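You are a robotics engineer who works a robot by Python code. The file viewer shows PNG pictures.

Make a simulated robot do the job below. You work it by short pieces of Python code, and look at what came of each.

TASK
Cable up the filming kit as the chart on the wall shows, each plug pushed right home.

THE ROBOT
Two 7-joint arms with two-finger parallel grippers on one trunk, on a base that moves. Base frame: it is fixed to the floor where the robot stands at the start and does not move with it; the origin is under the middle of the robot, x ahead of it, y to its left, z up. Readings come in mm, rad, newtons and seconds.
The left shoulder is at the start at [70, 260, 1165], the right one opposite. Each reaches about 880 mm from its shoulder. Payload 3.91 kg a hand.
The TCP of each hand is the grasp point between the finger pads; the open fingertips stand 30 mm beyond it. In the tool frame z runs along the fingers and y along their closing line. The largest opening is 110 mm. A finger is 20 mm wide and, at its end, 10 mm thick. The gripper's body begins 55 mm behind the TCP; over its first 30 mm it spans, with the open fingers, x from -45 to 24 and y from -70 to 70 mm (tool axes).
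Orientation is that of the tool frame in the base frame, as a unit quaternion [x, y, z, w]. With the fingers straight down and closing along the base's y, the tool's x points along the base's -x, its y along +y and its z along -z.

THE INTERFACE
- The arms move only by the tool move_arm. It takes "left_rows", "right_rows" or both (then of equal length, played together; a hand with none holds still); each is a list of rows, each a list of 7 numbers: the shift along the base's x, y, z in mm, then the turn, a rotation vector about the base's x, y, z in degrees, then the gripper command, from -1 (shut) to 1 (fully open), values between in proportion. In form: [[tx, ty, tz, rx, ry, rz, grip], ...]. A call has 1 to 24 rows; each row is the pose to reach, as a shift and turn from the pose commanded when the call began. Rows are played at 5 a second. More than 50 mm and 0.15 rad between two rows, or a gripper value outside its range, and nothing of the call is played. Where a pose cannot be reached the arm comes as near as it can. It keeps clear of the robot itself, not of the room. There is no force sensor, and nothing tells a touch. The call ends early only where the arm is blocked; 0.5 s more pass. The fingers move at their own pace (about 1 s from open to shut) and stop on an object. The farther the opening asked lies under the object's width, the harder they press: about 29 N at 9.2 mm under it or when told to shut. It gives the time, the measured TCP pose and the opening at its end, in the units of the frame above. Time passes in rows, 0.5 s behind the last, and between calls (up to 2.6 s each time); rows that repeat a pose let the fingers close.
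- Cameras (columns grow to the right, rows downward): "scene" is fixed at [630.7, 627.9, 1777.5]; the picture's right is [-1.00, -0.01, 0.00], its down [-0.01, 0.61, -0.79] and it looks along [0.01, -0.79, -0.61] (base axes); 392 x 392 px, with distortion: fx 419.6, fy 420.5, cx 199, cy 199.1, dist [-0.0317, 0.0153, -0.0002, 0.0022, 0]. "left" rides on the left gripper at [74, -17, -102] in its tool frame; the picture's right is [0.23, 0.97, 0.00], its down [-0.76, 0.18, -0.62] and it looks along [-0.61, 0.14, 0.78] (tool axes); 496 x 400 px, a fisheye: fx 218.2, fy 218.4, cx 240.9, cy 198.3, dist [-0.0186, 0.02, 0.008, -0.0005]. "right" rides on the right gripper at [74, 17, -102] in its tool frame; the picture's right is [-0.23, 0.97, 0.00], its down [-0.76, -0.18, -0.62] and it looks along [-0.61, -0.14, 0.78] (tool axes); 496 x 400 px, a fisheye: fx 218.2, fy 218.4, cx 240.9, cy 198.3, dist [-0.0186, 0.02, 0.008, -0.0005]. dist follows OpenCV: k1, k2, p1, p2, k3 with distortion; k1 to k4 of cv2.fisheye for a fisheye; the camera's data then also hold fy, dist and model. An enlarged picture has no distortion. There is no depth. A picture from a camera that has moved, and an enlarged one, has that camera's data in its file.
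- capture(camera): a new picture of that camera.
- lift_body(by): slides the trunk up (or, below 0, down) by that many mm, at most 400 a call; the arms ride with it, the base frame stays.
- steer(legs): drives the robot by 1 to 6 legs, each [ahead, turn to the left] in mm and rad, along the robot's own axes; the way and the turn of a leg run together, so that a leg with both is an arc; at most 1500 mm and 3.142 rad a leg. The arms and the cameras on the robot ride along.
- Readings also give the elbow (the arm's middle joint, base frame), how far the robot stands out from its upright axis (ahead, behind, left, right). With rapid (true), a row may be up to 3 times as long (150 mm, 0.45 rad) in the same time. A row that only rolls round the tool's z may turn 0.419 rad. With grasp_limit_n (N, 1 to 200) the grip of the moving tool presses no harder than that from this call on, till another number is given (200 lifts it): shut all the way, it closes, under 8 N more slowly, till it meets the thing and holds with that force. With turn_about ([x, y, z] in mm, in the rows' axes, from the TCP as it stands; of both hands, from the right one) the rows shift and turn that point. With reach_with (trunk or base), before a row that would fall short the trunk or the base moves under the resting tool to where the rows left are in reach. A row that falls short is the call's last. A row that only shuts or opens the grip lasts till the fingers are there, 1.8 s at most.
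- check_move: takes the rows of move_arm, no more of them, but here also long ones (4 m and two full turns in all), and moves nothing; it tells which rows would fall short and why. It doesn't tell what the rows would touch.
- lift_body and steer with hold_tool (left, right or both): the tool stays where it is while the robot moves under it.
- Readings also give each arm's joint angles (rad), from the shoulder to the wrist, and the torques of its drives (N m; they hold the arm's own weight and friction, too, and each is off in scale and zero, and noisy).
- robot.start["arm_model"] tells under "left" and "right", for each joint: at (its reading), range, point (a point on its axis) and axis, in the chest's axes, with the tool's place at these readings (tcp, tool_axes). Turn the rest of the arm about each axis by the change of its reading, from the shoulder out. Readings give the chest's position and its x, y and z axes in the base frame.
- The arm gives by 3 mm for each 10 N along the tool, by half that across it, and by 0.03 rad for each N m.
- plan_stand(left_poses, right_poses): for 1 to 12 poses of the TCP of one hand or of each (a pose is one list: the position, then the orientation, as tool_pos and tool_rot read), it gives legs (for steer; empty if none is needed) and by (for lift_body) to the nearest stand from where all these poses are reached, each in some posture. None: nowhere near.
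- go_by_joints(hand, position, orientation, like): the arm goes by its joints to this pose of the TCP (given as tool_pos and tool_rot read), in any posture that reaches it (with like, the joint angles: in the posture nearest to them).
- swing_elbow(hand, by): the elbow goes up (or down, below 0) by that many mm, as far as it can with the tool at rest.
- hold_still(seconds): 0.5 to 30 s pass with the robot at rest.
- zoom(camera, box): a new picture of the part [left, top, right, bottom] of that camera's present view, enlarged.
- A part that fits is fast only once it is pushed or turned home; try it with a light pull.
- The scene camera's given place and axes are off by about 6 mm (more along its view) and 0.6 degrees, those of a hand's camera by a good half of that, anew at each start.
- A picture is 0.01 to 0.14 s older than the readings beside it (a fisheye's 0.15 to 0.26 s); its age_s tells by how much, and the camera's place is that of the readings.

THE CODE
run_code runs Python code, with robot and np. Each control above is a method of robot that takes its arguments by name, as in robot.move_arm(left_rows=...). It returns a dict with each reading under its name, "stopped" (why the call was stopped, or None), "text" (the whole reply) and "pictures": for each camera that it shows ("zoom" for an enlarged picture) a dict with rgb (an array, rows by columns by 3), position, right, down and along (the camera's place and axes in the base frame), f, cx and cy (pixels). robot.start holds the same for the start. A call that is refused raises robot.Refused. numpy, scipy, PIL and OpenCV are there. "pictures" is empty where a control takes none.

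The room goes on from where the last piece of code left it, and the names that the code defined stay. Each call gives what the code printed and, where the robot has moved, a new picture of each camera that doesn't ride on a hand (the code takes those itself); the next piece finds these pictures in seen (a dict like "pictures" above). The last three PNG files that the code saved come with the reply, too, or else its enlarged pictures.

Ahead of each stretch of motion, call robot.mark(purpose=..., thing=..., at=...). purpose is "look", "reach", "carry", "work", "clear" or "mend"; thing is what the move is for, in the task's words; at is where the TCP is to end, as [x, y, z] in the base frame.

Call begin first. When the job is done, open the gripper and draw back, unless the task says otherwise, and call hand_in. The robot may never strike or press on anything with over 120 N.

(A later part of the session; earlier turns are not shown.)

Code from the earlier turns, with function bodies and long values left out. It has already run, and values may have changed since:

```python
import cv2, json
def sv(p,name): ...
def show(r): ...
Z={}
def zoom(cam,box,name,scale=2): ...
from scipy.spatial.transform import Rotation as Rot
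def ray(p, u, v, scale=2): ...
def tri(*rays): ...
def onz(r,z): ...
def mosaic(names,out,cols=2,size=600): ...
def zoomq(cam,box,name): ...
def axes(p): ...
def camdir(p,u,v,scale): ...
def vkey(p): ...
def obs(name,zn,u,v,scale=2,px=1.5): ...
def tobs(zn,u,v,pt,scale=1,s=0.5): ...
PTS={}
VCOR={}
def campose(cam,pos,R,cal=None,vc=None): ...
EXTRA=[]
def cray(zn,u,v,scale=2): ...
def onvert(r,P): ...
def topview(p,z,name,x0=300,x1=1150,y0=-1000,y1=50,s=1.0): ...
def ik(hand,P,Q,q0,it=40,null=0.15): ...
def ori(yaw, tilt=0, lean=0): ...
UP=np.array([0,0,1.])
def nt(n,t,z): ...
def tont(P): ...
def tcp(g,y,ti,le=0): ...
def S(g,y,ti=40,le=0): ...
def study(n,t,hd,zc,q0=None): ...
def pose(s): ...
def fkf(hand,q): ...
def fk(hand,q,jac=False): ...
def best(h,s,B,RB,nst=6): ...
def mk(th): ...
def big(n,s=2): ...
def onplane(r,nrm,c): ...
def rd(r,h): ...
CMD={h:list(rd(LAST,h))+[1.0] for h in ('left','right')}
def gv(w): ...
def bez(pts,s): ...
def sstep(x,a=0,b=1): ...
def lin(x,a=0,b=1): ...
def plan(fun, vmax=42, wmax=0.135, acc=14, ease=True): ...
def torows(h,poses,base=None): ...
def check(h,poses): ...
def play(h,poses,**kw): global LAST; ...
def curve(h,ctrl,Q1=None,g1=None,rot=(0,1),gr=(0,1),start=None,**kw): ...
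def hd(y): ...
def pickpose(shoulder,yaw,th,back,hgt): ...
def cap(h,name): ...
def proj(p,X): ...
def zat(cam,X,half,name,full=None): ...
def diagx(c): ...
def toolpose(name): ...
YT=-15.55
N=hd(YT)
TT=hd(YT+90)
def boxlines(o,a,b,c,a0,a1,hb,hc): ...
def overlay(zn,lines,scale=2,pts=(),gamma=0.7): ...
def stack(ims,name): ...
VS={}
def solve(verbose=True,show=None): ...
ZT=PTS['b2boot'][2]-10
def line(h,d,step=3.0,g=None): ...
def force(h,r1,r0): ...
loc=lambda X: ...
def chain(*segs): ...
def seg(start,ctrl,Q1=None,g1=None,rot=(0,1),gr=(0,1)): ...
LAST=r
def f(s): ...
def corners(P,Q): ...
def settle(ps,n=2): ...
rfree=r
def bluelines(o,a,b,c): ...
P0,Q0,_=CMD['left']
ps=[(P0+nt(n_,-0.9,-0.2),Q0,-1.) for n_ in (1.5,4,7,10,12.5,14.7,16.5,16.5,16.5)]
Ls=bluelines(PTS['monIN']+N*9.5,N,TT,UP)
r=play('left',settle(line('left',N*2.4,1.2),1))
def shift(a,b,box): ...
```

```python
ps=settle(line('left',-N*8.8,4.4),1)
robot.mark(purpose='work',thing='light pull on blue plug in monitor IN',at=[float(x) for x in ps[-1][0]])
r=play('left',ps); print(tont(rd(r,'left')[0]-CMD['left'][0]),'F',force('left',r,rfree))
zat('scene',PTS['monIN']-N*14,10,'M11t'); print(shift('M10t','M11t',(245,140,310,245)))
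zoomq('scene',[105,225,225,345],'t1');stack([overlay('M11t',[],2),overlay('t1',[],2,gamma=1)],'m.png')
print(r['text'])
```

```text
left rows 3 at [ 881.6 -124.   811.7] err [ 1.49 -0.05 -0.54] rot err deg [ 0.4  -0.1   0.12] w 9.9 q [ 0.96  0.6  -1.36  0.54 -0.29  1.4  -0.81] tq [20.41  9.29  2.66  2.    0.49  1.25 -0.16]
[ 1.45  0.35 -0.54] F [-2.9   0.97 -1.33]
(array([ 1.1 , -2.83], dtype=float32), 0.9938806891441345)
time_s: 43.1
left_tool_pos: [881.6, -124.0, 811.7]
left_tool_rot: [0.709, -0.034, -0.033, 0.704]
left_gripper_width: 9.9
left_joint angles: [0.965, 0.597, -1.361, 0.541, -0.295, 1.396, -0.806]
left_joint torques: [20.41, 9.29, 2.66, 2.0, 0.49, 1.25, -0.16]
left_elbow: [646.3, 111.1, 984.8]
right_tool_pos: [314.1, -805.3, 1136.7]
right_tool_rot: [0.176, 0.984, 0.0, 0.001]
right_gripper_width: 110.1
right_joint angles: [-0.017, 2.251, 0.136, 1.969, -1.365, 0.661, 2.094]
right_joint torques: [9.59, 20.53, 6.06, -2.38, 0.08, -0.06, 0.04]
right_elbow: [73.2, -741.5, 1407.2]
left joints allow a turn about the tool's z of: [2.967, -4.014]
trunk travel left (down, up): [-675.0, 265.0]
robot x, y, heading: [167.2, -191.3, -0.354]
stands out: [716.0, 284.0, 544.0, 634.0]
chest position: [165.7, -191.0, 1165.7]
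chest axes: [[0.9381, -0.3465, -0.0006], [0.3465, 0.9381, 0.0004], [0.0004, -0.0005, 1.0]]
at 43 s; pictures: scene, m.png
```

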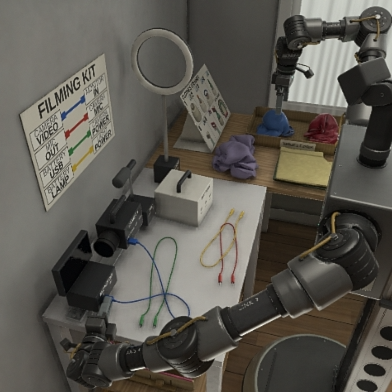

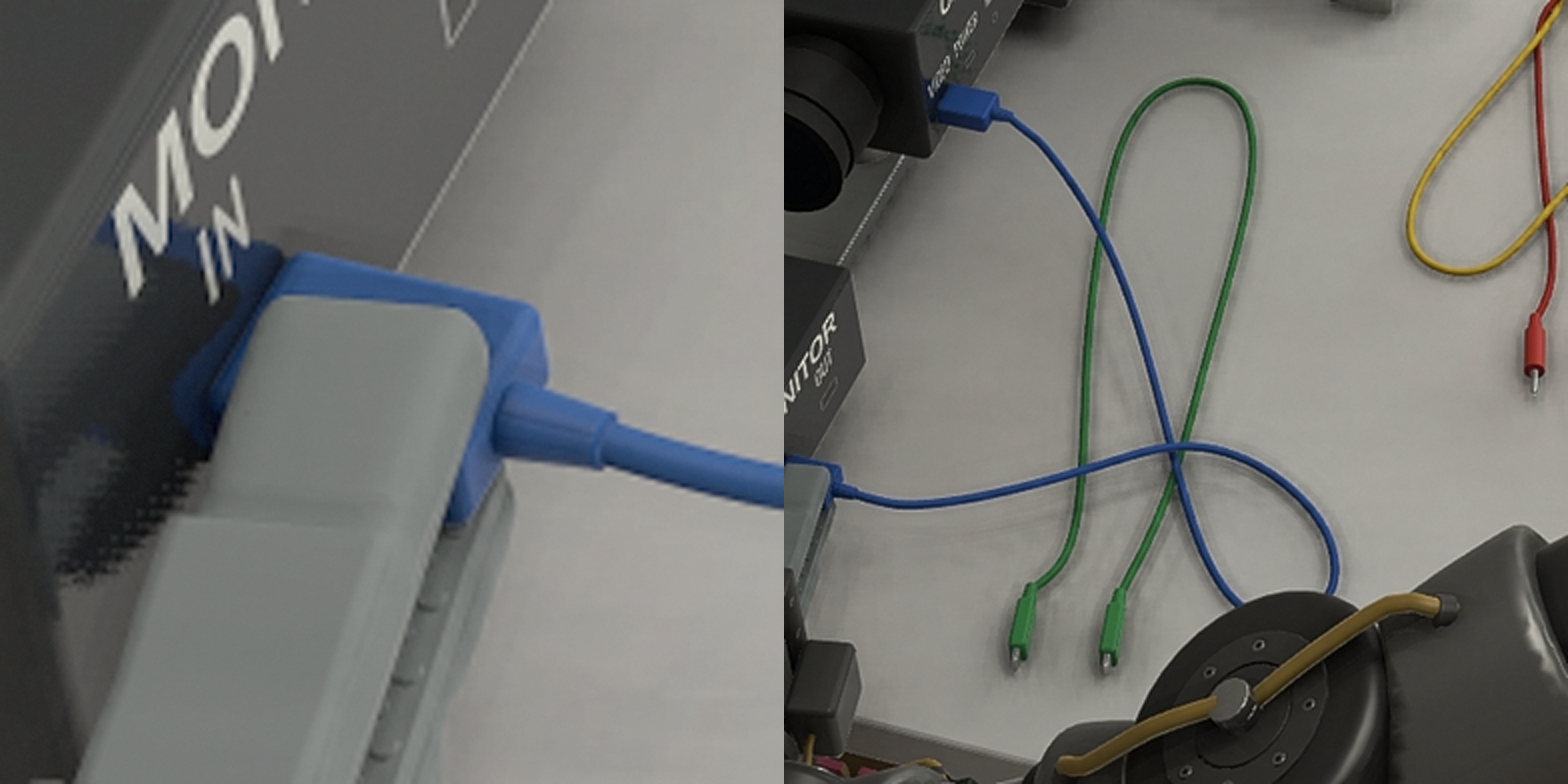

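```python
P0,Q0,_=CMD['left']; g=gv(26)
G1=onz(cray('a1',161,510),ZT+7); print('g1 tip',G1,tont(G1))
QL=ori(-93.5,80); PL=G1+hd(86.5)*55+UP*95-QL@np.array([0,0,30.])
A=P0-Q0[:,2]*28
f1=seg((P0,Q0,g),[A]); f2=seg((A,Q0,g),[A+TT*35+UP*25-N*10,PL+TT*20+N*40,PL],QL,rot=(0.12,1))
psL=[(P0,Q0,g)]+plan(chain((f1,1),(f2,6)))
for P,Q,g_ in psL: print(tont(P+Q@[0,0,30]),tont(P+Q@np.array([74,-17,-102])))
print(check('left',psL))
B=np.array(LAST['chest position']);RB=np.array(LAST['chest axes']).T
YR=np.degrees(np.arctan2(*((PTS['r1tip']-onz(cray('l1e',660-496,338,1),ZT+5))[[1,0]]))); print(YR,PTS['r1tip'],PTS['r2tip'],PTS['micOUT'],tont(PTS['micOUT']))
shr=PTS['r1tip']-hd(YR)*13.5
Pg,Qg=pickpose(shr,YR,25,21.5,1)
HR=Pg+UP*110-hd(YR)*30
o=best('right',(HR,YR,25,0),B,RB); print([('%.2f'%a[0],a[1]) for a in o])
qa=np.array(LAST['right_joint angles']); qb=o[0][1]
for s in np.linspace(0,1,9):
    P,Q,J,pt=fkf('right',qa+(qb-qa)*s); print(tont(RB@P+B),tont(RB@pt[3]+B),RB@Q[:,2])
for lam in (15,20):
    Q=ori(YT,25,lam); o2=best('right',(PTS['micOUT']-N*15-Q@np.array([0,0,27.]),YT,25,lam),B,RB); print(lam,[('%.2f'%a[0],a[1]) for a in o2[:1]])
```

```text
g1 tip [785.55 -91.12 767.16] [781.22 122.81 767.16]
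[886.33  86.98 812.24] [936.28 229.83 795.24]
[883.49 103.1  812.24] [933.44 245.94 795.24]
[875.18 128.36 821.95] [925.49 271.22 806.17]
[869.38 136.39 827.19] [922.25 279.14 823.1 ]
[862.42 144.3  832.33] [916.35 286.5  840.15]
[854.48 151.91 837.31] [907.96 293.11 857.05]
[845.75 159.02 842.04] [897.28 298.82 873.51]
[836.41 165.46 846.46] [884.51 303.46 889.25]
[826.62 171.05 850.48] [869.89 306.88 904.01]
[816.59 175.58 854.04] [853.69 308.93 917.52]
[806.47 178.88 857.05] [836.19 309.46 929.54]
[796.44 180.77 859.44] [817.69 308.34 939.83]
[786.69 181.05 861.13] [798.51 305.43 948.18]
[777.95 179.69 862.02] [780.21 300.97 954.07]
[772.41 177.83 862.2 ] [767.99 297.   956.89]
[769.74 176.59 862.16] [761.91 294.71 957.96]
every row is in reach
85.82605444456918 [ 552.83 -249.48  763.48] [ 512.1  -247.42  764.22] [ 782.92 -561.37  810.67] [ 904.76 -330.94  810.67]
[('0.48', array([ 1.82,  0.2 , -2.02,  2.03, -0.67,  0.07, -1.61]))]
[ 518.14 -692.54 1136.37] [ 269.86 -697.81 1406.33] [-0. -0. -1.]
[ 507.63 -707.62 1062.12] [ 228.52 -749.67 1320.52] [ 0.17  0.18 -0.97]
[ 531.73 -670.96  984.97] [ 232.06 -778.58 1223.93] [ 0.31  0.36 -0.88]
[ 579.03 -588.96  930.7 ] [ 279.91 -782.57 1139.29] [ 0.37  0.53 -0.77]
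[ 625.63 -477.08  909.86] [ 360.41 -761.49 1085.83] [ 0.34  0.66 -0.67]
[ 649.77 -357.05  914.01] [ 454.33 -716.97 1074.32] [ 0.24  0.74 -0.63]
[ 645.01 -252.38  923.07] [ 540.17 -652.32 1104.87] [ 0.12  0.73 -0.67]
[ 624.41 -182.85  919.69] [ 599.7  -572.18 1167.69] [ 0.03  0.63 -0.78]
[ 613.06 -159.43  902.55] [ 621.91 -482.06 1246.3 ] [ 0.03  0.42 -0.91]
15 [('0.29', array([ 1.58,  0.08, -1.99,  1.16, -1.17, -0.33, -0.59]))]
20 [('0.25', array([ 1.59,  0.01, -2.05,  1.11, -1.21, -0.32, -0.58]))]
at 43 s; pictures: scene
```

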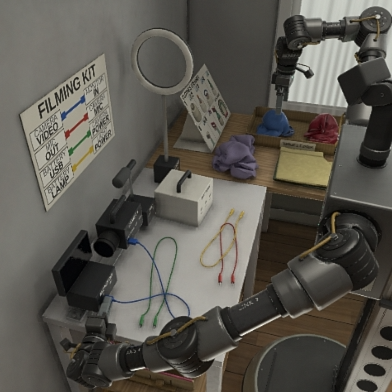

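```python
robot.mark(purpose='clear',thing='blue plug in monitor IN',at=[float(x) for x in PL])
r=play('left',psL)
robot.mark(purpose='reach',thing='red cable plug',at=[float(x) for x in Pg])
r=robot.go_by_joints(hand='right',position=[float(x) for x in HR],orientation=[float(x) for x in Rot.from_matrix(Qg).as_quat()],like=[float(x) for x in qb]); LAST=r
print(r['text']); CMD['right']=[HR.copy(),Qg.copy(),1.0]
for c in ('left','right'):
    p=cap(c,c+'2'); sv(p,c+'.png')
```

```text
left rows 16 at [789.5  -7.  866.3] err [-1.21 -0.27 -1.07] rot err deg [-0.07 -0.2  -0.14] w 25.9 q [ 1.11  1.18 -1.81  1.39  0.27  1.02 -1.97] tq [14.83 11.1   5.66  0.33  1.07  0.66 -0.02]
time_s: 51.4
left_tool_pos: [791.2, -7.2, 866.4]
left_tool_rot: [-0.525, 0.557, -0.441, -0.468]
left_gripper_width: 25.9
left_joint angles: [1.087, 1.182, -1.777, 1.388, 0.225, 1.025, -1.993]
left_joint torques: [14.58, 10.79, 5.55, 0.59, 1.16, 0.67, -0.09]
left_elbow: [579.6, 298.1, 1081.7]
right_tool_pos: [548.9, -317.9, 903.1]
right_tool_rot: [0.714, 0.666, 0.157, -0.148]
right_gripper_width: 110.1
right_joint angles: [1.796, 0.215, -1.972, 2.033, -0.724, 0.072, -1.618]
right_joint torques: [22.83, 1.54, 6.97, 0.32, 1.12, -0.11, 0.05]
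right_elbow: [468.9, -635.0, 1238.3]
trunk travel left (down, up): [-675.0, 265.0]
robot x, y, heading: [166.9, -191.2, -0.352]
stands out: [562.0, 284.0, 666.0, 386.0]
chest position: [164.7, -190.5, 1164.5]
chest axes: [[0.9383, -0.3457, 0.0], [0.3457, 0.9383, -0.0003], [0.0001, 0.0002, 1.0]]
at 51 s; pictures: scene, left.png, right.png
```

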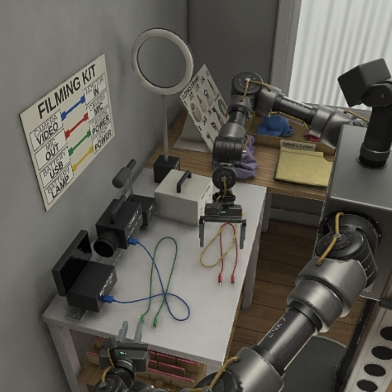

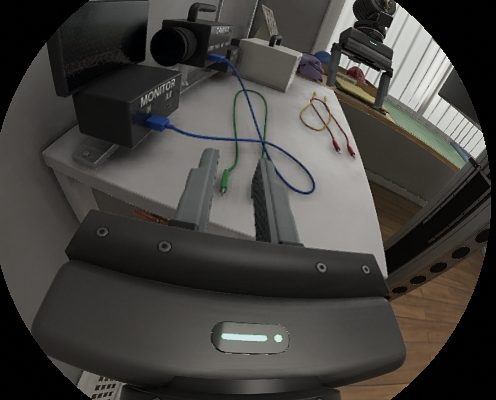

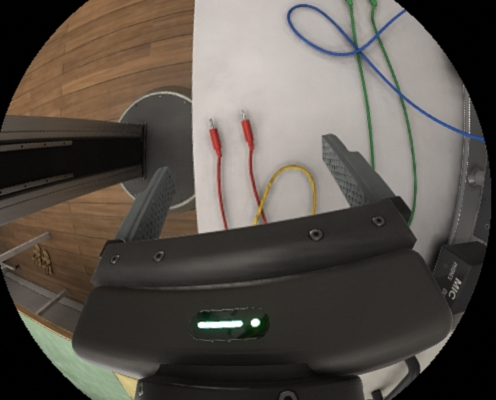

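```python
p=Z['right2'];print(p['age_s'],p['position'])
zat('right',PTS['r1tip']*.25+PTS['r2boot']*.5+PTS['r2tip']*.25+[12,0,0],36,'R2a',p);big('R2a')
zat('right',PTS['micOUT']*.5+PTS['micPH']*.5,20,'R2b',p)
q=Z['left2'];zat('left',PTS['micOUT']*.5+PTS['micPH']*.5,14,'L12a',q);zat('left',PTS['MIC'],14,'L12b',q);zat('left',PTS['r1tip']*.5+PTS['r2boot']*.5,22,'L12c',q)
mosaic(['R2b','L12a','L12b','L12c'],'m.png',2,496)
zat('left',PTS['monIN']-N*12,24,'L12d',q);zat('left',G1-hd(86.5)*15,24,'L12e',q);stack([overlay('L12d',[],1),overlay('L12e',[],1)],'m2.png')
```

```text
0.181 [ 564.8 -296.3 1026.2]
at 51 s; pictures: R2a.png, m.png, m2.png
```

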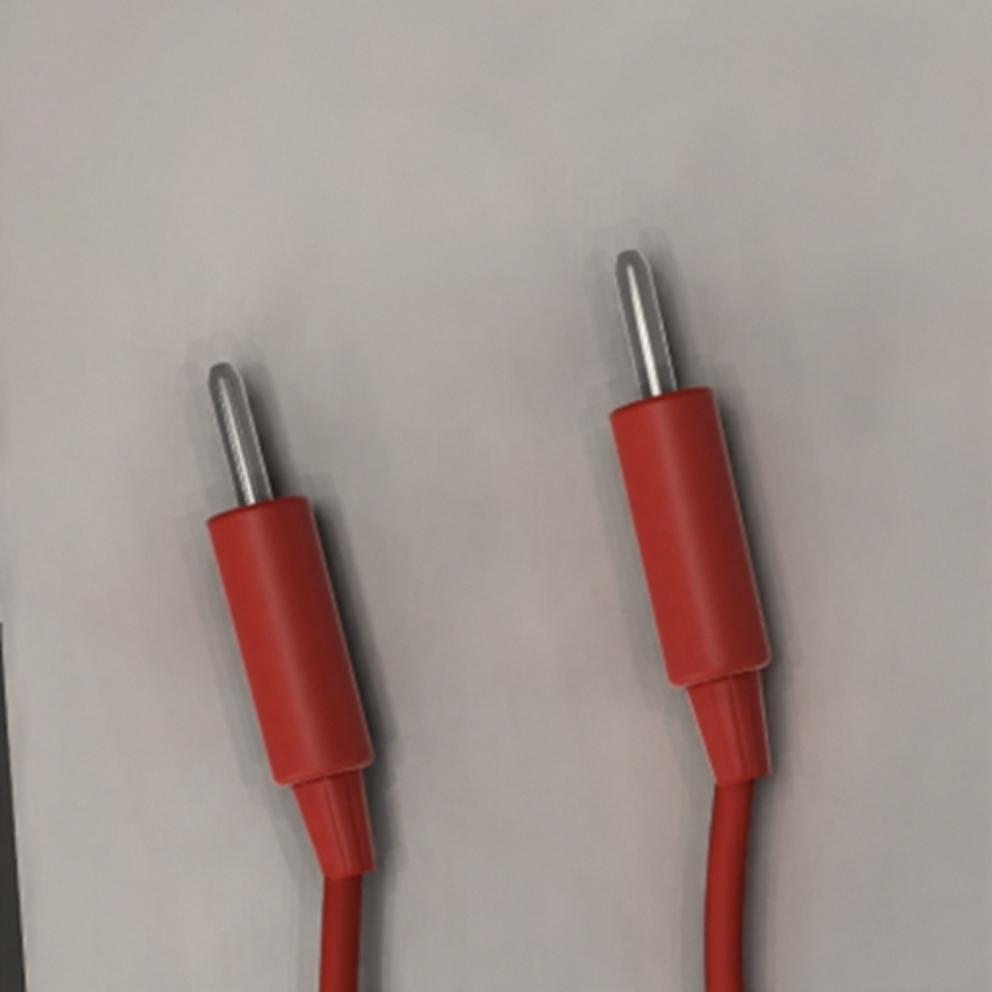

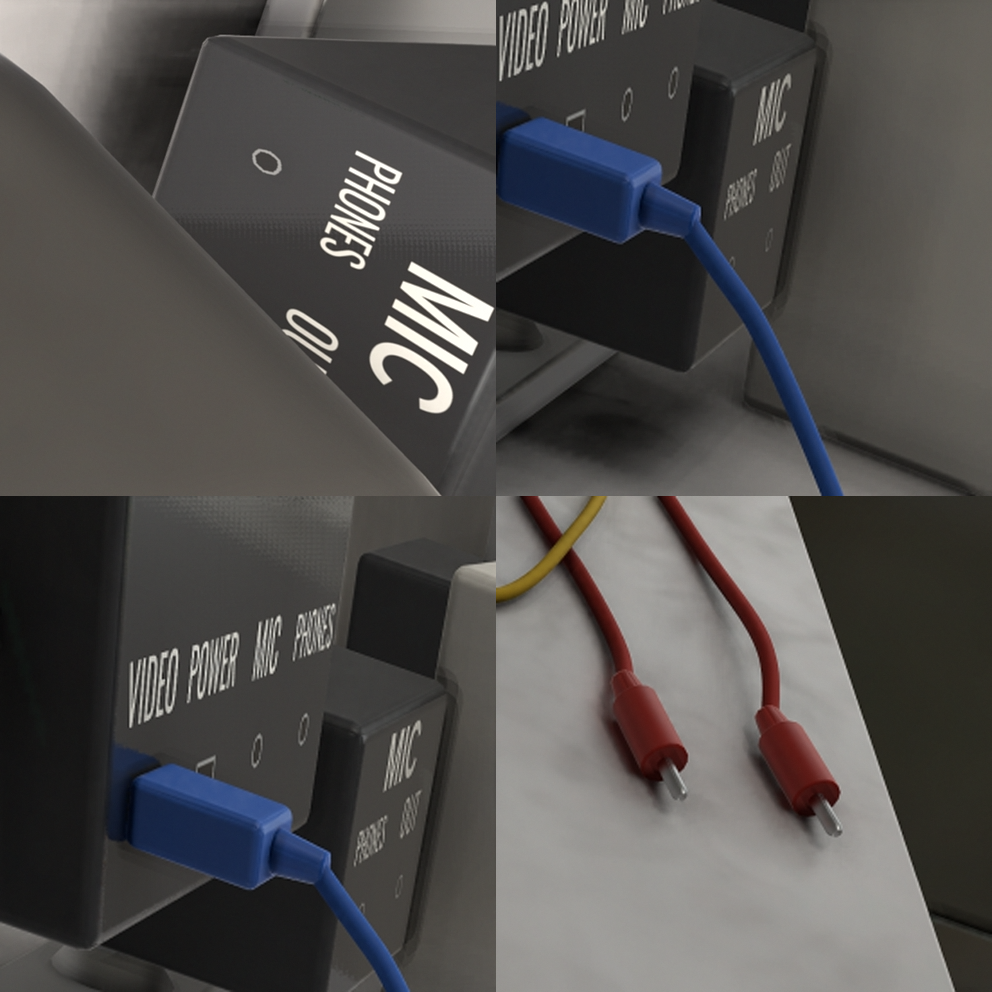

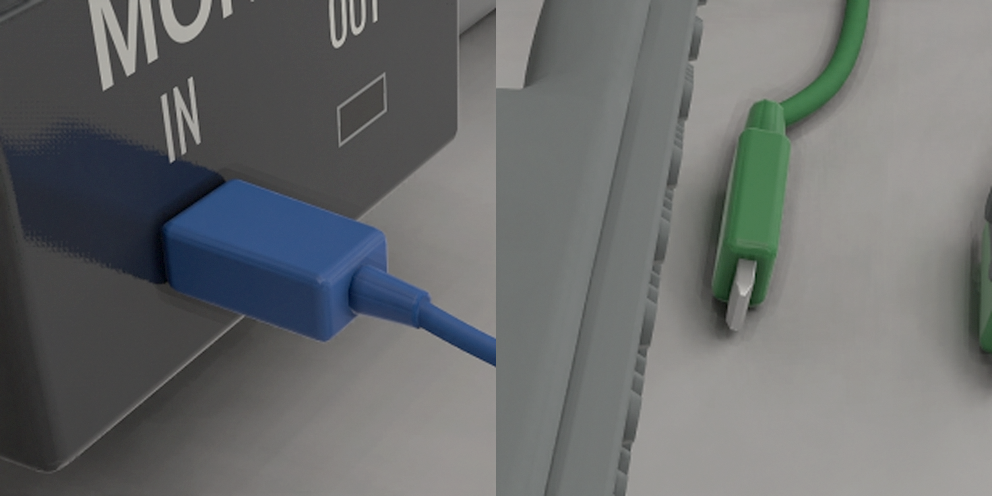

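```python
VS[vkey(Z['right2'])]=np.array([1.5,1.5,1.5,2,2,2.])
obs('r1tip','R2a',628,250,2,2);obs('r2tip','R2a',220,363,2,2);obs('r2boot','R2a',350,874,2,4);obs('r1boot','R2a',744,778,2,4);obs('r1boot','l1e',660-496,338,1,1.5)
obs('micPH','R2b',266.5,162,1,1)
obs('micOUT','L12a',769-496,239.5,1,1);obs('PHONES','L12a',673-496,82.5,1,1);obs('MIC','L12a',626.5-496,104.5,1,1)
obs('r1tip','L12c',684-496,796-496,1,2);obs('r2tip','L12c',838-496,833-496,1,2)
obs('monOUT','L12d',*diagx([(337,107),(386,72),(386,111),(339,147)]),1,1)
obs('g1tip','L12e',736-496,313,1,2);obs('g1tip','a1',162,505,2,3)
EXTRA.append(lambda g:np.array([g('micOUT')[2]-g('micPH')[2],(g('micOUT')-g('micPH'))@N])/0.1)
solve(show=['r1tip','r2tip','r1boot','r2boot','micOUT','micPH','MIC','monOUT','g1tip','b2boot','y1boot'])
for k in ('right2','left2'): print(VCOR[vkey(Z[k])])
print('micOUT',tont(PTS['micOUT']),'MIC',tont(PTS['MIC']))
stack([overlay('L12d',bluelines(PTS['monIN']+N*9.5,N,TT,UP)[12:24],2)],'m.png');stack([overlay('L12b',bluelines(PTS['VIDEO']+N*9.5,N,TT,UP)[12:24],2)],'m2.png')
for e in [[(610,412),(714,390),(772,660),(670,683)],[(206,521),(311,499),(375,761),(274,783)]]:
    W=np.array([onz(cray('R2a',u,v),PTS['r1boot'][2]) for u,v in e]); print(W[:2].mean(0),np.linalg.norm(W-np.roll(W,1,0),axis=1),np.degrees(np.arctan2(*((W[0]+W[1]-W[2]-W[3])[[1,0]]))))
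Pe,Qe=toolpose('right2'); print(Pe-CMD['right'][0],Rot.from_matrix(Qe@CMD['right'][1].T).as_rotvec(degrees=True))
```

```text
cost 36.9 n 131
scene [ 7.87 -0.92 -2.29  1.33 13.32  5.9 ] +- [2.51 2.15 1.57 1.54 1.8  1.35]
left [ 2.47 -0.95 -0.16 -1.62  2.06 -2.48] +- [0.28 0.33 0.52 1.47 1.25 1.48]
right [-2.04  2.74 -0.33  1.69 -3.34 -0.77] +- [0.43 0.48 0.62 2.26 1.81 1.8 ]
y1boot [ 499.92 -593.8   764.65] +- [0.61 0.71 0.77] res mm [0.28 0.51 0.3  0.52 0.39 0.77]
r1tip [ 551.77 -250.05  765.5 ] +- [0.5  0.54 0.73] res mm [1.94 0.8  0.2  0.1  0.08]
r2tip [ 511.65 -248.01  765.16] +- [0.51 0.56 0.75] res mm [0.87 1.41 0.24 0.11 0.31]
b2boot [ 641.3  -355.24  770.48] +- [0.44 0.51 0.73] res mm [0.37 0.66 0.18 0.06]
micOUT [ 782.62 -560.11  811.86] +- [0.54 1.22 0.68] res mm [0.05 0.72 0.17]
r2boot [ 509.15 -297.12  765.41] +- [0.52 0.56 1.08] res mm [1.05 0.47 0.24 0.1  0.11]
monOUT [ 880.01 -208.17  811.88] +- [0.47 0.68 0.52] res mm [0.14 0.02 0.03 0.09]
MIC [ 823.38 -412.96  861.82] +- [0.46 0.7  0.45] res mm [0.09 0.27 0.06 0.06]
micPH [ 793.46 -521.19  811.88] +- [0.55 0.93 0.68] res mm [0.98 0.17 0.65]
r1boot [ 549.21 -299.3   764.8 ] +- [0.58 0.58 1.66] res mm [0.24 0.26]
g1tip [785.75 -94.04 765.58] +- [0.55 1.92 2.25] res mm [0.04 0.16]
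[ 0.34  1.16 -1.27  1.92  0.53 -7.93]
[ 0.17  0.32 -0.67 -0.04  0.05  0.21]
micOUT [ 904.13 -329.8   811.86] MIC [ 903.95 -177.11  861.82]
[ 551.02 -263.6   764.8 ] [25.4   9.97 25.13 10.02] 87.04420412311107
[ 510.98 -261.79  764.8 ] [25.38 10.54 25.15 10.37] 87.01590249162521
[-1.32  0.02 -1.35] [-0.07 -0.06 -0.14]
at 51 s; pictures: m.png, m2.png
```

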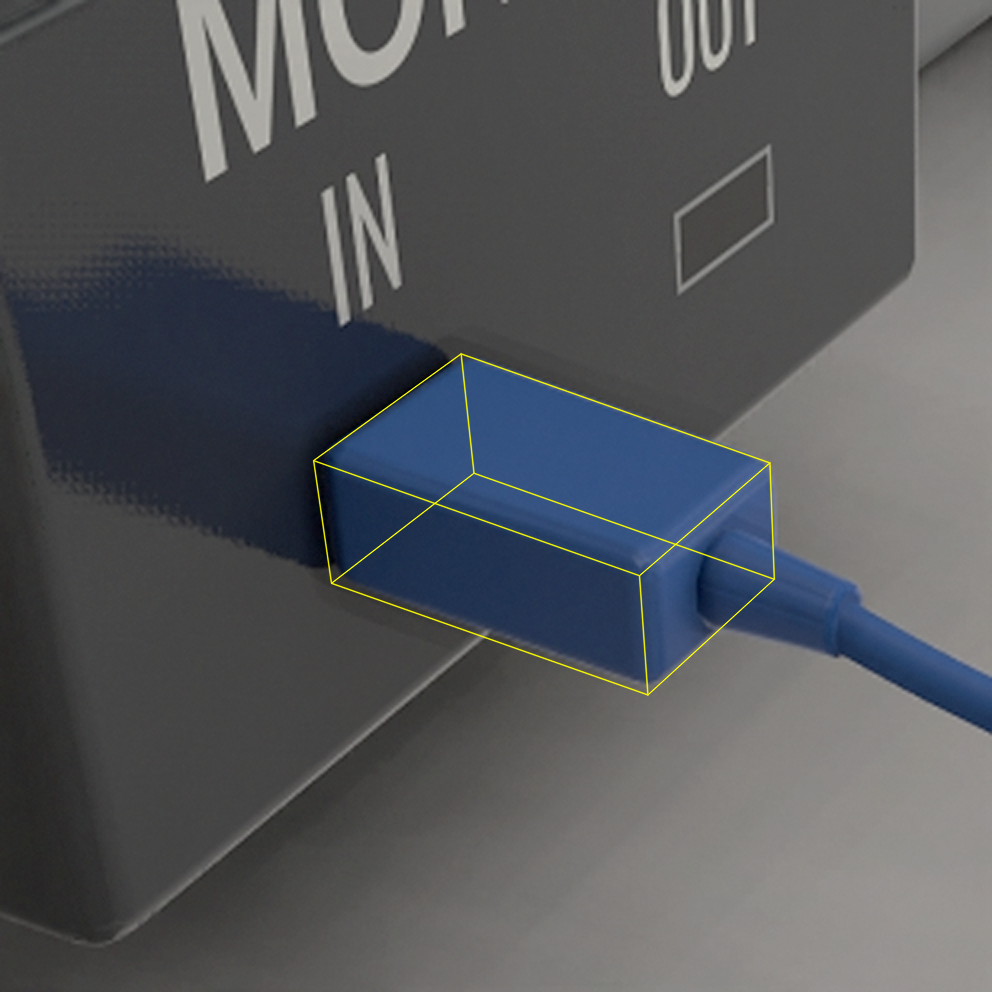

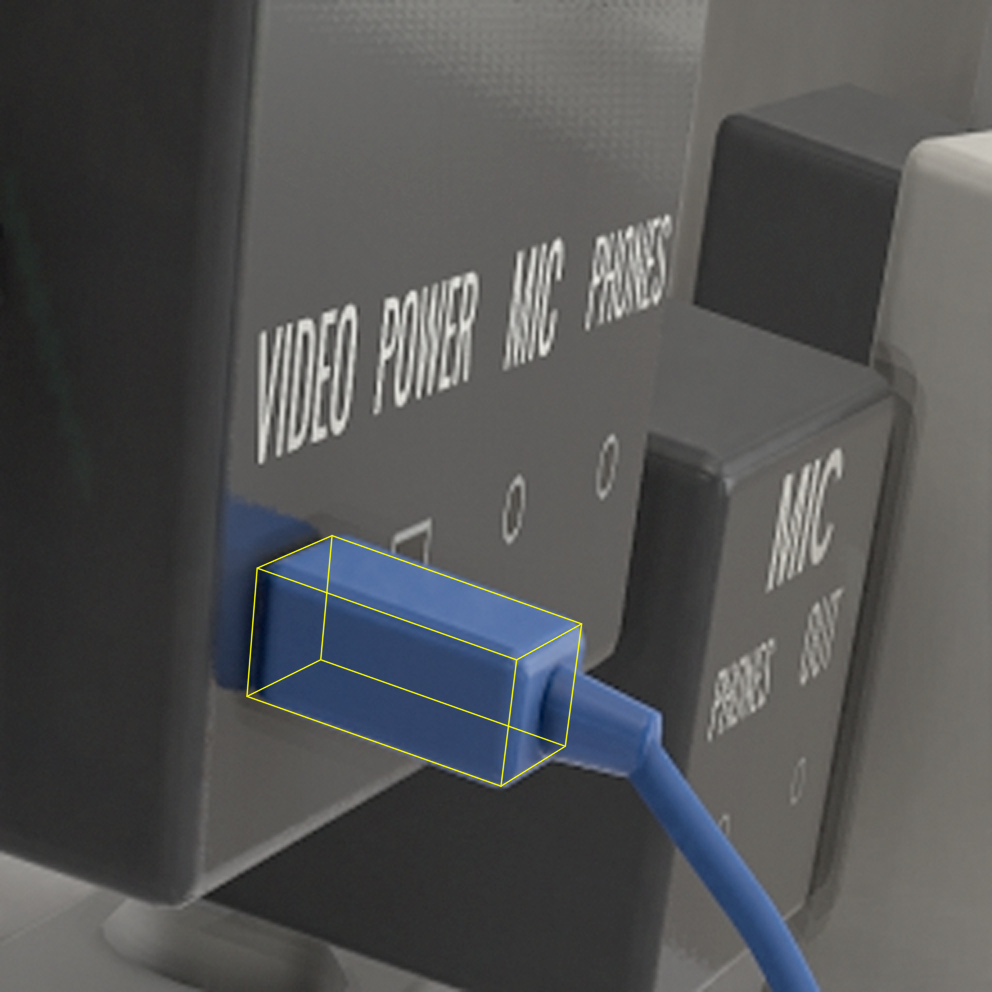

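```python
ZT=760.3
print(rd(LAST,'right')[0]-CMD['right'][0])
Pg,Qg=pickpose([551.0,-263.6],87,25,21.5,1.2); Pg=Pg+np.array([0.8,0,0.6])
ps=curve('right',[Pg+UP*35,Pg],Qg,gv(24),gr=(0,0.01),vmax=24)
ps+=[(Pg,Qg,-1.)]
robot.mark(purpose='reach',thing='red cable plug',at=[float(x) for x in Pg])
r=play('right',ps)
p=cap('right','R3'); sv(p,'r.png'); zoomq('right',[210,110,290,190],'R3a');big('R3a')
zat('right',PTS['r2tip']*.5+PTS['r2boot']*.5,40,'R3b',p)
zat('left',PTS['r1tip']-hd(87)*15,12,'R3l',Z['left2']);zat('scene',PTS['r1tip']-hd(87)*15,12,'R3s')
stack([overlay('R3b',[],1,gamma=1),overlay('R3l',[],1),overlay('R3s',[],1)],'m.png')
```

```text
[1.07 0.01 0.53]
right rows 8 at [ 551.1 -289.   793. ] err [ 0.61 -0.32 -0.52] rot err deg [-0.33  0.15  0.13] w 9.2 q [ 1.57  0.1  -2.08  1.85 -0.65 -0.06 -1.77] tq [24.22 -0.14  7.37  1.2   1.21 -0.04  0.1 ]
at 54 s; pictures: scene, r.png, R3a.png, m.png
```

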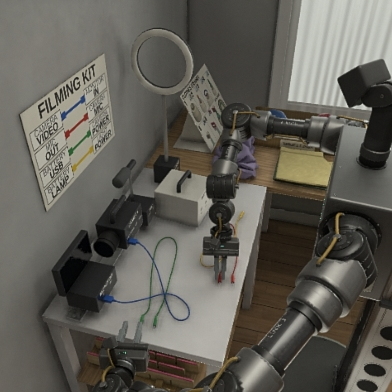

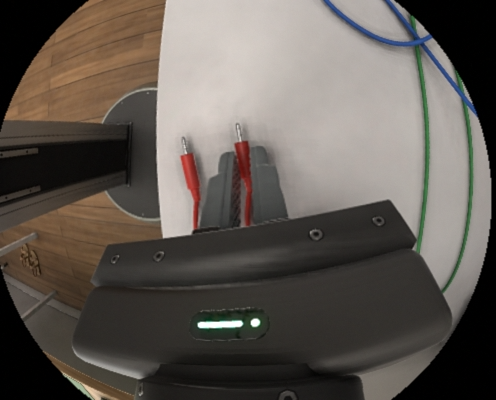

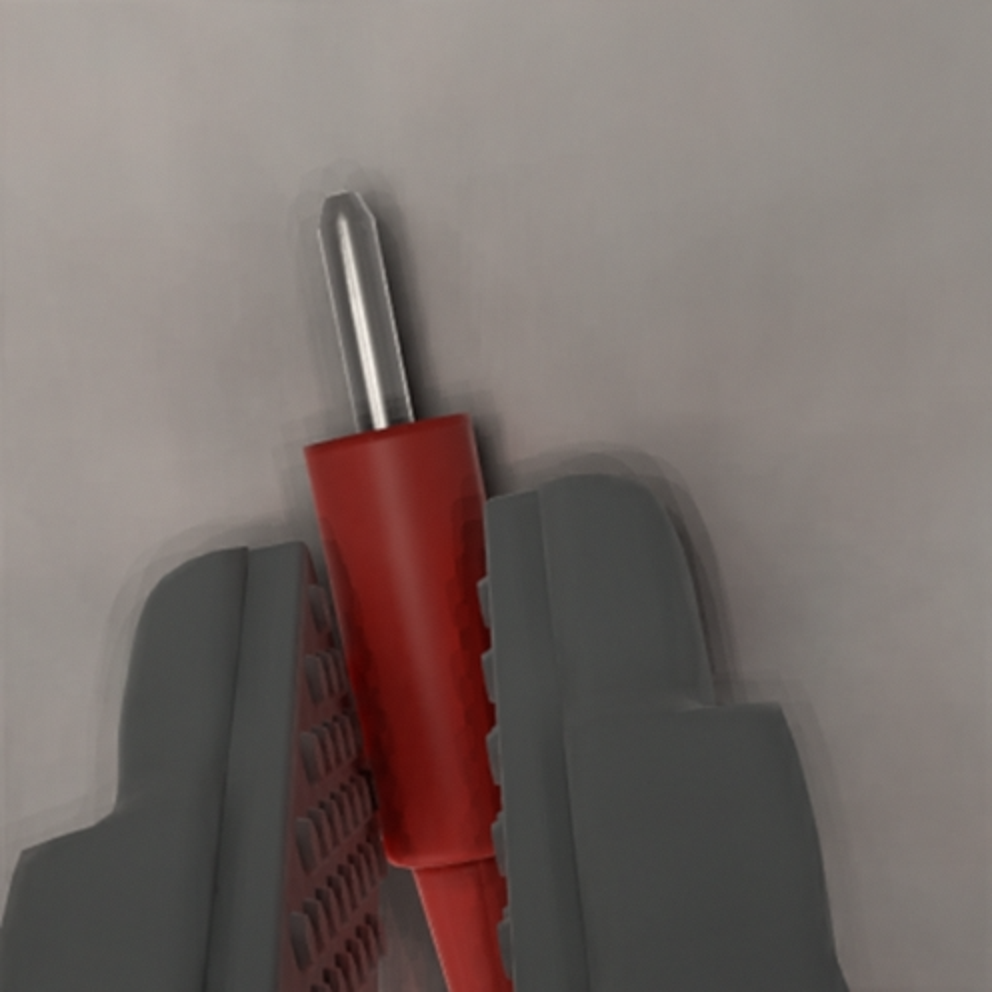

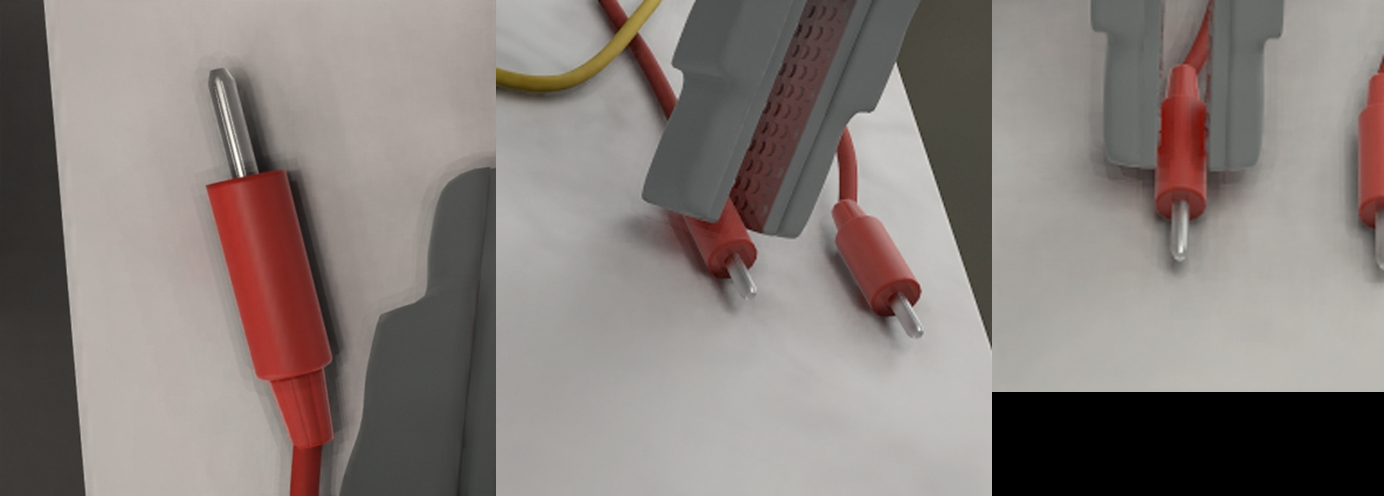

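```python
obs('r2tip','R3b',219,69,1,1);obs('r2boot','R3b',314,444,1,2)
solve(show=['r2tip','r2boot'])
Pe,Qe=toolpose('R3'); print(Pe-CMD['right'][0],VCOR[vkey(Z['R3'])])
zt=PTS['r2tip'][2]
tt=onz(cray('R3a',339,194),zt); s_=onz(cray('R3a',387,430),zt); print(tt,s_,np.linalg.norm(tt-s_),tri(cray('R3a',339,194),cray('R3s',1179-992,260,1)))
TIP=Qe.T@(tt-Pe); AX=Qe.T@(tt-s_)/np.linalg.norm(tt-s_); print('TIP',TIP,'AX',AX,np.degrees(np.arctan2(AX[2],AX[0])))
def align(Qguess,AX,n):
    a=Qguess@AX; v=np.cross(a,n); return Rot.from_rotvec(v/np.linalg.norm(v)*np.arcsin(np.linalg.norm(v))).as_matrix()@Qguess
Q1=align(ori(YT,25,18),AX,N); T1=PTS['micOUT']-N*18
P0,Q0,g=CMD['right']; T0=P0+Q0@TIP; rv=Rot.from_matrix(Q1@Q0.T).as_rotvec()
def f(s):
    Q=Rot.from_rotvec(rv*lin(s,0.08,0.82)).as_matrix()@Q0
    return bez([T0,T0+UP*50,nt(720,-60,810),nt(810,-180,830),nt(850,-310,850),T1-N*15+TT*3+UP*4,T1],s)-Q@TIP,Q,-1.
ps=plan(f)
def bodypts(P,Q,h='right'):
    pts=[[x,y,z] for x in(-23,23) for y in(-56,56) for z in(-55,-90)]+[[-45,y,z] for y in (-17,17) for z in (-60,-95)]+[[x,y,0] for x in (-10,10) for y in (-21,21)]+[[x,y,30] for x in (-10,10) for y in (-16,16)]
    return np.array([P+Q@np.array(p,float) for p in pts])
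BC=np.array([622,-531,0.]); BN=hd(-21.4); BT=hd(68.6)
def batdist(X):
    a=(X-BC)@BN; b=(X-BC)@BT
    d=np.c_[np.maximum(0,np.maximum(-3-a,a-170)),np.maximum(0,np.maximum(b-3,-160-b)),np.maximum(0,X[:,2]-881)]
    return np.linalg.norm(d,axis=1).min()
for P,Q,g_ in ps: print(tont(P+Q@TIP),tont(P+Q@np.array([74,17,-102])),'battery %.0f'%batdist(bodypts(P,Q)))
print('home',batdist(bodypts(ps[-1][0]+N*32,Q1)))
print(len(ps),check('right',ps+[(ps[-1][0]+N*38,Q1,-1.)]))
zoomq('scene',[150,165,215,230],'bb');big('bb')
```

```text
cost 37.1 n 133
scene [ 7.88 -0.93 -2.28  1.33 13.3   5.95] +- [2.49 2.14 1.56 1.53 1.79 1.34]
left [ 2.48 -0.95 -0.16 -1.61  1.97 -2.41] +- [0.28 0.33 0.52 1.47 1.23 1.46]
right [-2.06  2.73 -0.3   1.71 -3.31 -0.77] +- [0.42 0.47 0.6  2.23 1.78 1.79]
r2tip [ 511.72 -247.98  765.09] +- [0.46 0.48 0.71] res mm [0.78 1.41 0.22 0.13 0.32 0.02]
r2boot [ 509.1  -297.15  765.76] +- [0.45 0.49 0.86] res mm [0.79 0.6  0.26 0.12 0.26 0.07]
[-0.27 -1.85 -0.54] [-0.12  0.04 -0.06  0.02  0.01  0.02]
[ 552.48 -250.11  765.09] [ 551.8  -263.76  765.09] 13.659051604480076 (array([ 552.93, -249.9 ,  763.41]), array([0.6, 0.6]))
TIP [25.04  0.35 42.29] AX [0.91 0.   0.42] 24.808328663554207
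[604.84 -89.96 780.74] [ 624.71 -102.55  932.2 ] battery 164
[618.82 -89.46 791.36] [ 635.66 -101.96  943.19] battery 161
[637.66 -91.47 799.12] [ 649.85 -103.32  951.45] battery 159
[659.96 -97.16 805.35] [ 667.62 -107.76  958.07] battery 153
[ 684.17 -107.11  810.58] [ 687.49 -115.87  963.56] battery 141
[ 709.03 -121.36  815.12] [ 708.26 -127.75  968.26] battery 128
[ 733.53 -139.54  819.15] [ 729.02 -143.05  972.31] battery 112
[ 756.91 -160.92  822.67] [ 749.07 -161.09  975.75] battery 94
[ 778.62 -184.51  825.62] [ 767.9  -180.95  978.47] battery 77
[ 798.32 -209.21  827.84] [ 785.23 -201.57  980.36] battery 62
[ 815.8  -233.81  829.16] [ 800.89 -221.84  981.23] battery 49
[ 831.02 -257.15  829.42] [ 814.87 -240.66  980.95] battery 39
[ 844.05 -278.18  828.54] [ 827.26 -257.05  979.42] battery 33
[ 855.04 -296.02  826.49] [ 838.23 -270.23  976.64] battery 29
[ 863.7  -309.31  823.65] [ 847.42 -279.19  973.05] battery 24
[ 876.08 -324.43  817.21] [ 859.98 -293.45  966.45] battery 11
[ 886.15 -329.85  811.86] [ 870.05 -298.87  961.1 ] battery 7
home 10.213835044621751
17 every row is in reach
at 54 s; pictures: scene, bb.png
```

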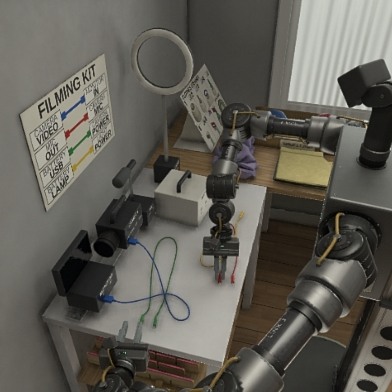

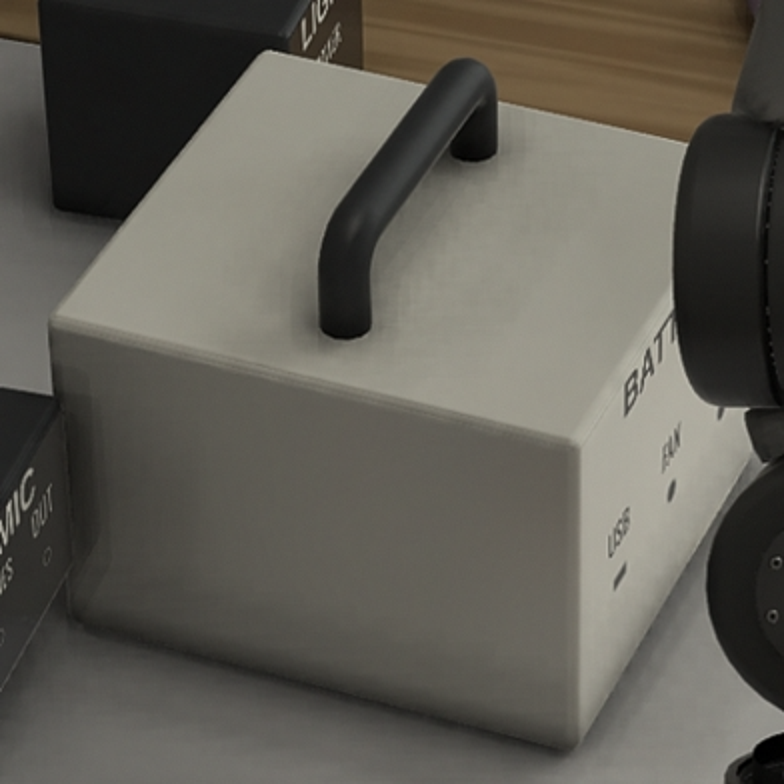

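```python
H1=onz(cray('bb',345,325),879);H2=onz(cray('bb',475,148),879); print(tont(H1),tont(H2),'top',onvert(cray('bb',465,60),H2+ (H1-H2)*0.05)[2])
bl=onz(cray('bb',572,750),ZT); bk=onz(cray('bb',75,622),ZT); print(tont(bl),tont(bk),tont(onz(cray('bb',52,322),877)),tont(onz(cray('bb',578,443),877)))
def edgepts(P,Q):
    pts=[[x,y,z] for x in np.linspace(-23,23,7) for y in(-56,56) for z in np.linspace(-55,-90,5)]+[[-45,y,z] for y in (-17,17) for z in (-60,-95)]
    pts+=[[40*np.cos(a),40*np.sin(a),z] for a in np.linspace(0,6.28,16) for z in (-100,-130)]
    return P+np.array(pts,float)@Q.T
def handledist(X):
    u=(H2-H1)/np.linalg.norm(H2-H1); a=np.clip((X-H1)@u,0,np.linalg.norm(H2-H1)); C=H1+a[:,None]*u; C[:,2]=np.clip(X[:,2],879,912)
    return np.linalg.norm(X-C,axis=1).min()-8
for lean in (18,24):
    Q1=align(ori(YT,25,lean),AX,N); rv=Rot.from_matrix(Q1@Q0.T).as_rotvec(); ps=plan(f)
    print(lean,[ (round(batdist(bodypts(P,Q))),round(handledist(edgepts(P,Q)))) for P,Q,_ in ps[-5:]+[(ps[-1][0]+N*32,Q1,0)]],check('right',ps+[(ps[-1][0]+N*38,Q1,-1.)]))
```

```text
[ 823.49 -380.48  879.  ] [ 812.56 -480.56  879.  ] top 915.163176051862
[ 742.55 -343.78  760.3 ] [ 909.19 -360.12  760.3 ] [ 909.43 -360.68  877.  ] [ 741.6  -346.39  877.  ]
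18 [(33, 54), (29, 43), (24, 37), (11, 20), (7, 14), (10, 13)] every row is in reach
24 [(40, 63), (33, 53), (25, 46), (12, 30), (7, 23), (10, 21)] every row is in reach
at 54 s; pictures: scene
```

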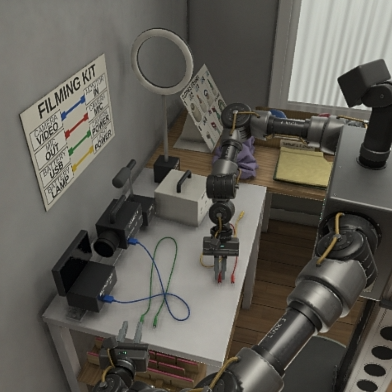

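```python
Q1=align(ori(YT,25,22),AX,N); rv=Rot.from_matrix(Q1@Q0.T).as_rotvec(); T1=PTS['micOUT']-N*18+np.array([0,1,0.3]); ps=plan(f)
robot.mark(purpose='carry',thing='red plug to mic OUT',at=[float(x) for x in ps[-1][0]])
r=play('right',settle(ps)); rfree=r
p=cap('right','R4'); sv(p,'r.png')
X=PTS['micOUT']-N*15
zat('right',X,40,'R4a',p);big('R4a')
q=cap('left','R4L');zat('left',X,11,'R4l',q);zat('scene',X,11,'R4s')
stack([overlay('R4l',[],2)[100:884,100:884],overlay('R4s',[],2)],'m.png')
```

```text
right rows 19 at [ 730.1 -533.1  838.2] err [0.92 0.02 0.32] rot err deg [-0.22 -0.02 -0.03] w 9.2 q [ 1.65 -0.01 -2.15  1.29 -1.23 -0.3  -0.39] tq [28.41  2.1   5.47 -0.84 -0.54 -0.69  0.11]
at 58 s; pictures: scene, r.png, R4a.png, m.png
```

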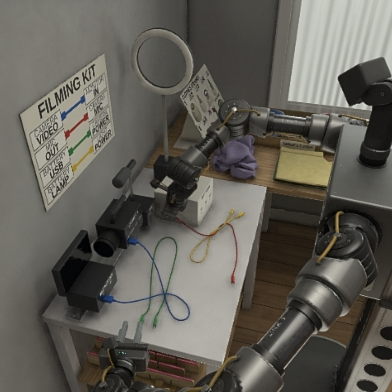

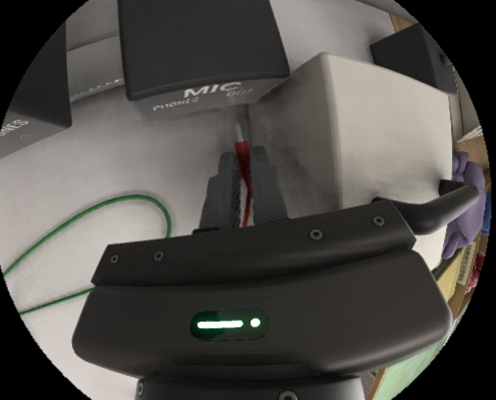

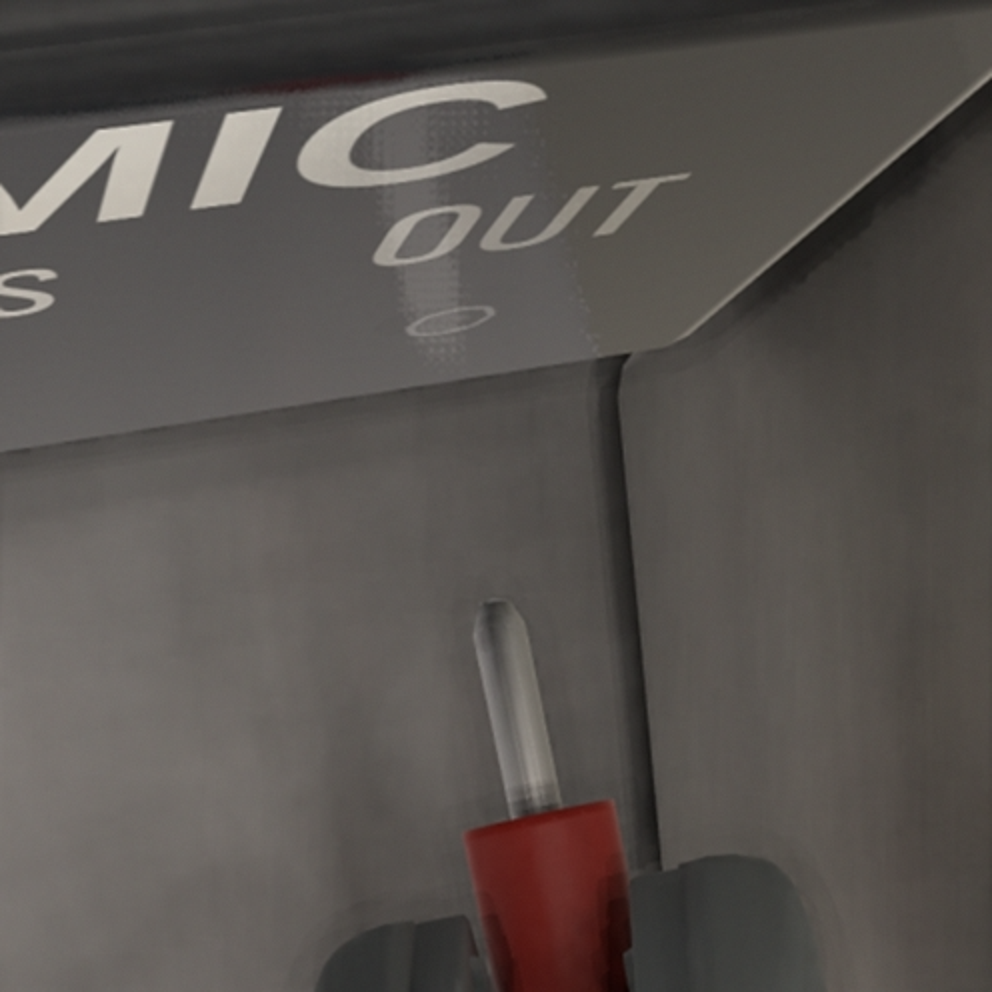

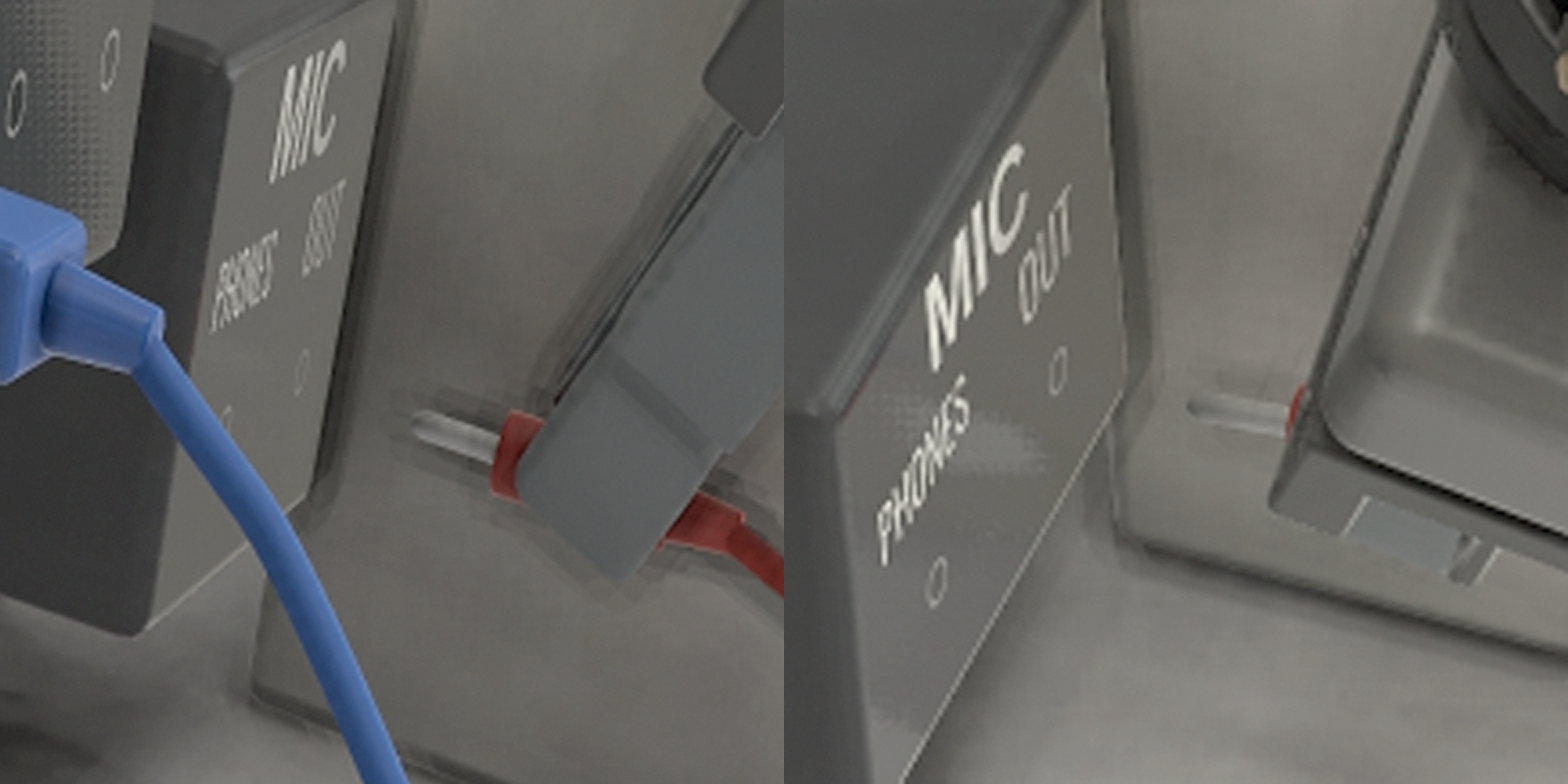

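```python
def relray(zn,S,suv,uv,scale=2):
    o,d=cray(zn,*suv,scale); o2=o+((S-o)-d*((S-o)@d)); return o2,cray(zn,*uv,scale)[1]
def rel(S,items):
    X,e=tri(*[relray(zn,S,s,u) for zn,s,u in items]); return X,e
obs('micOUT','R4a',450.5,321,2,2);obs('micOUT','R4s',274,371,2,1.5);obs('micPH','R4s',152,583,2,1.5)
solve(show=['micOUT'])
S_=PTS['micOUT']
X,e=rel(S_,[('R4a',(450.5,321),(493,602)),('R4l',(401,471),(510,523)),('R4s',(274,371),(402,404))]); print('tip',tont(X-S_),e)
X2,e=rel(S_,[('R4a',(450.5,321),(538.5,816)),('R4l',(401,471),(603,553))]); print('shoulder',tont(X2-S_),e)
Pe,Qe=toolpose('R4'); print('model tip',tont(Pe+Qe@TIP-S_),tont(Qe@AX),VCOR[vkey(Z['R4'])])
def cyl(o,a,segs):
    b=np.cross(a,UP);b/=np.linalg.norm(b);c=np.cross(a,b);L=[]
    for s,rad in segs:
        q=[o+a*s+rad*(b*np.cos(t)+c*np.sin(t)) for t in np.linspace(0,2*np.pi,17)]; L+=list(zip(q[:-1],q[1:]))
    return L
RED=[(0,0.8),(-2,1.75),(-13.7,1.75),(-13.7,5.1),(-39,5.1),(-49,2.6)]
Ls=cyl(X,N,RED)+[(S_,S_-N*70)]
stack([overlay('R4l',Ls,3)[450:1050,450:1350],overlay('R4s',Ls,3)[300:900,300:900]],'m.png')
```

```text
cost 38.5 n 136
scene [ 7.49 -1.12 -2.03  1.12 13.7   5.91] +- [2.4  2.11 1.54 1.49 1.7  1.3 ]
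left [ 2.43 -0.93 -0.11 -1.67  2.2  -2.04] +- [0.28 0.32 0.52 1.45 1.22 1.41]
right [-2.09  2.73 -0.4   2.14 -3.27 -0.66] +- [0.42 0.46 0.59 2.21 1.78 1.78]
micOUT [ 782.19 -559.78  811.9 ] +- [0.45 0.75 0.64] res mm [0.12 0.77 0.16 0.03 0.12]
tip [-16.67   0.57  -1.22] [0.13 0.48 0.6 ]
shoulder [-30.88   0.43  -1.16] [0.31 0.31]
model tip [-16.94   0.71   0.09] [ 1. -0.  0.] [ 0.83 -0.23  0.2  -0.04 -0.12  0.03]
at 58 s; pictures: m.png
```

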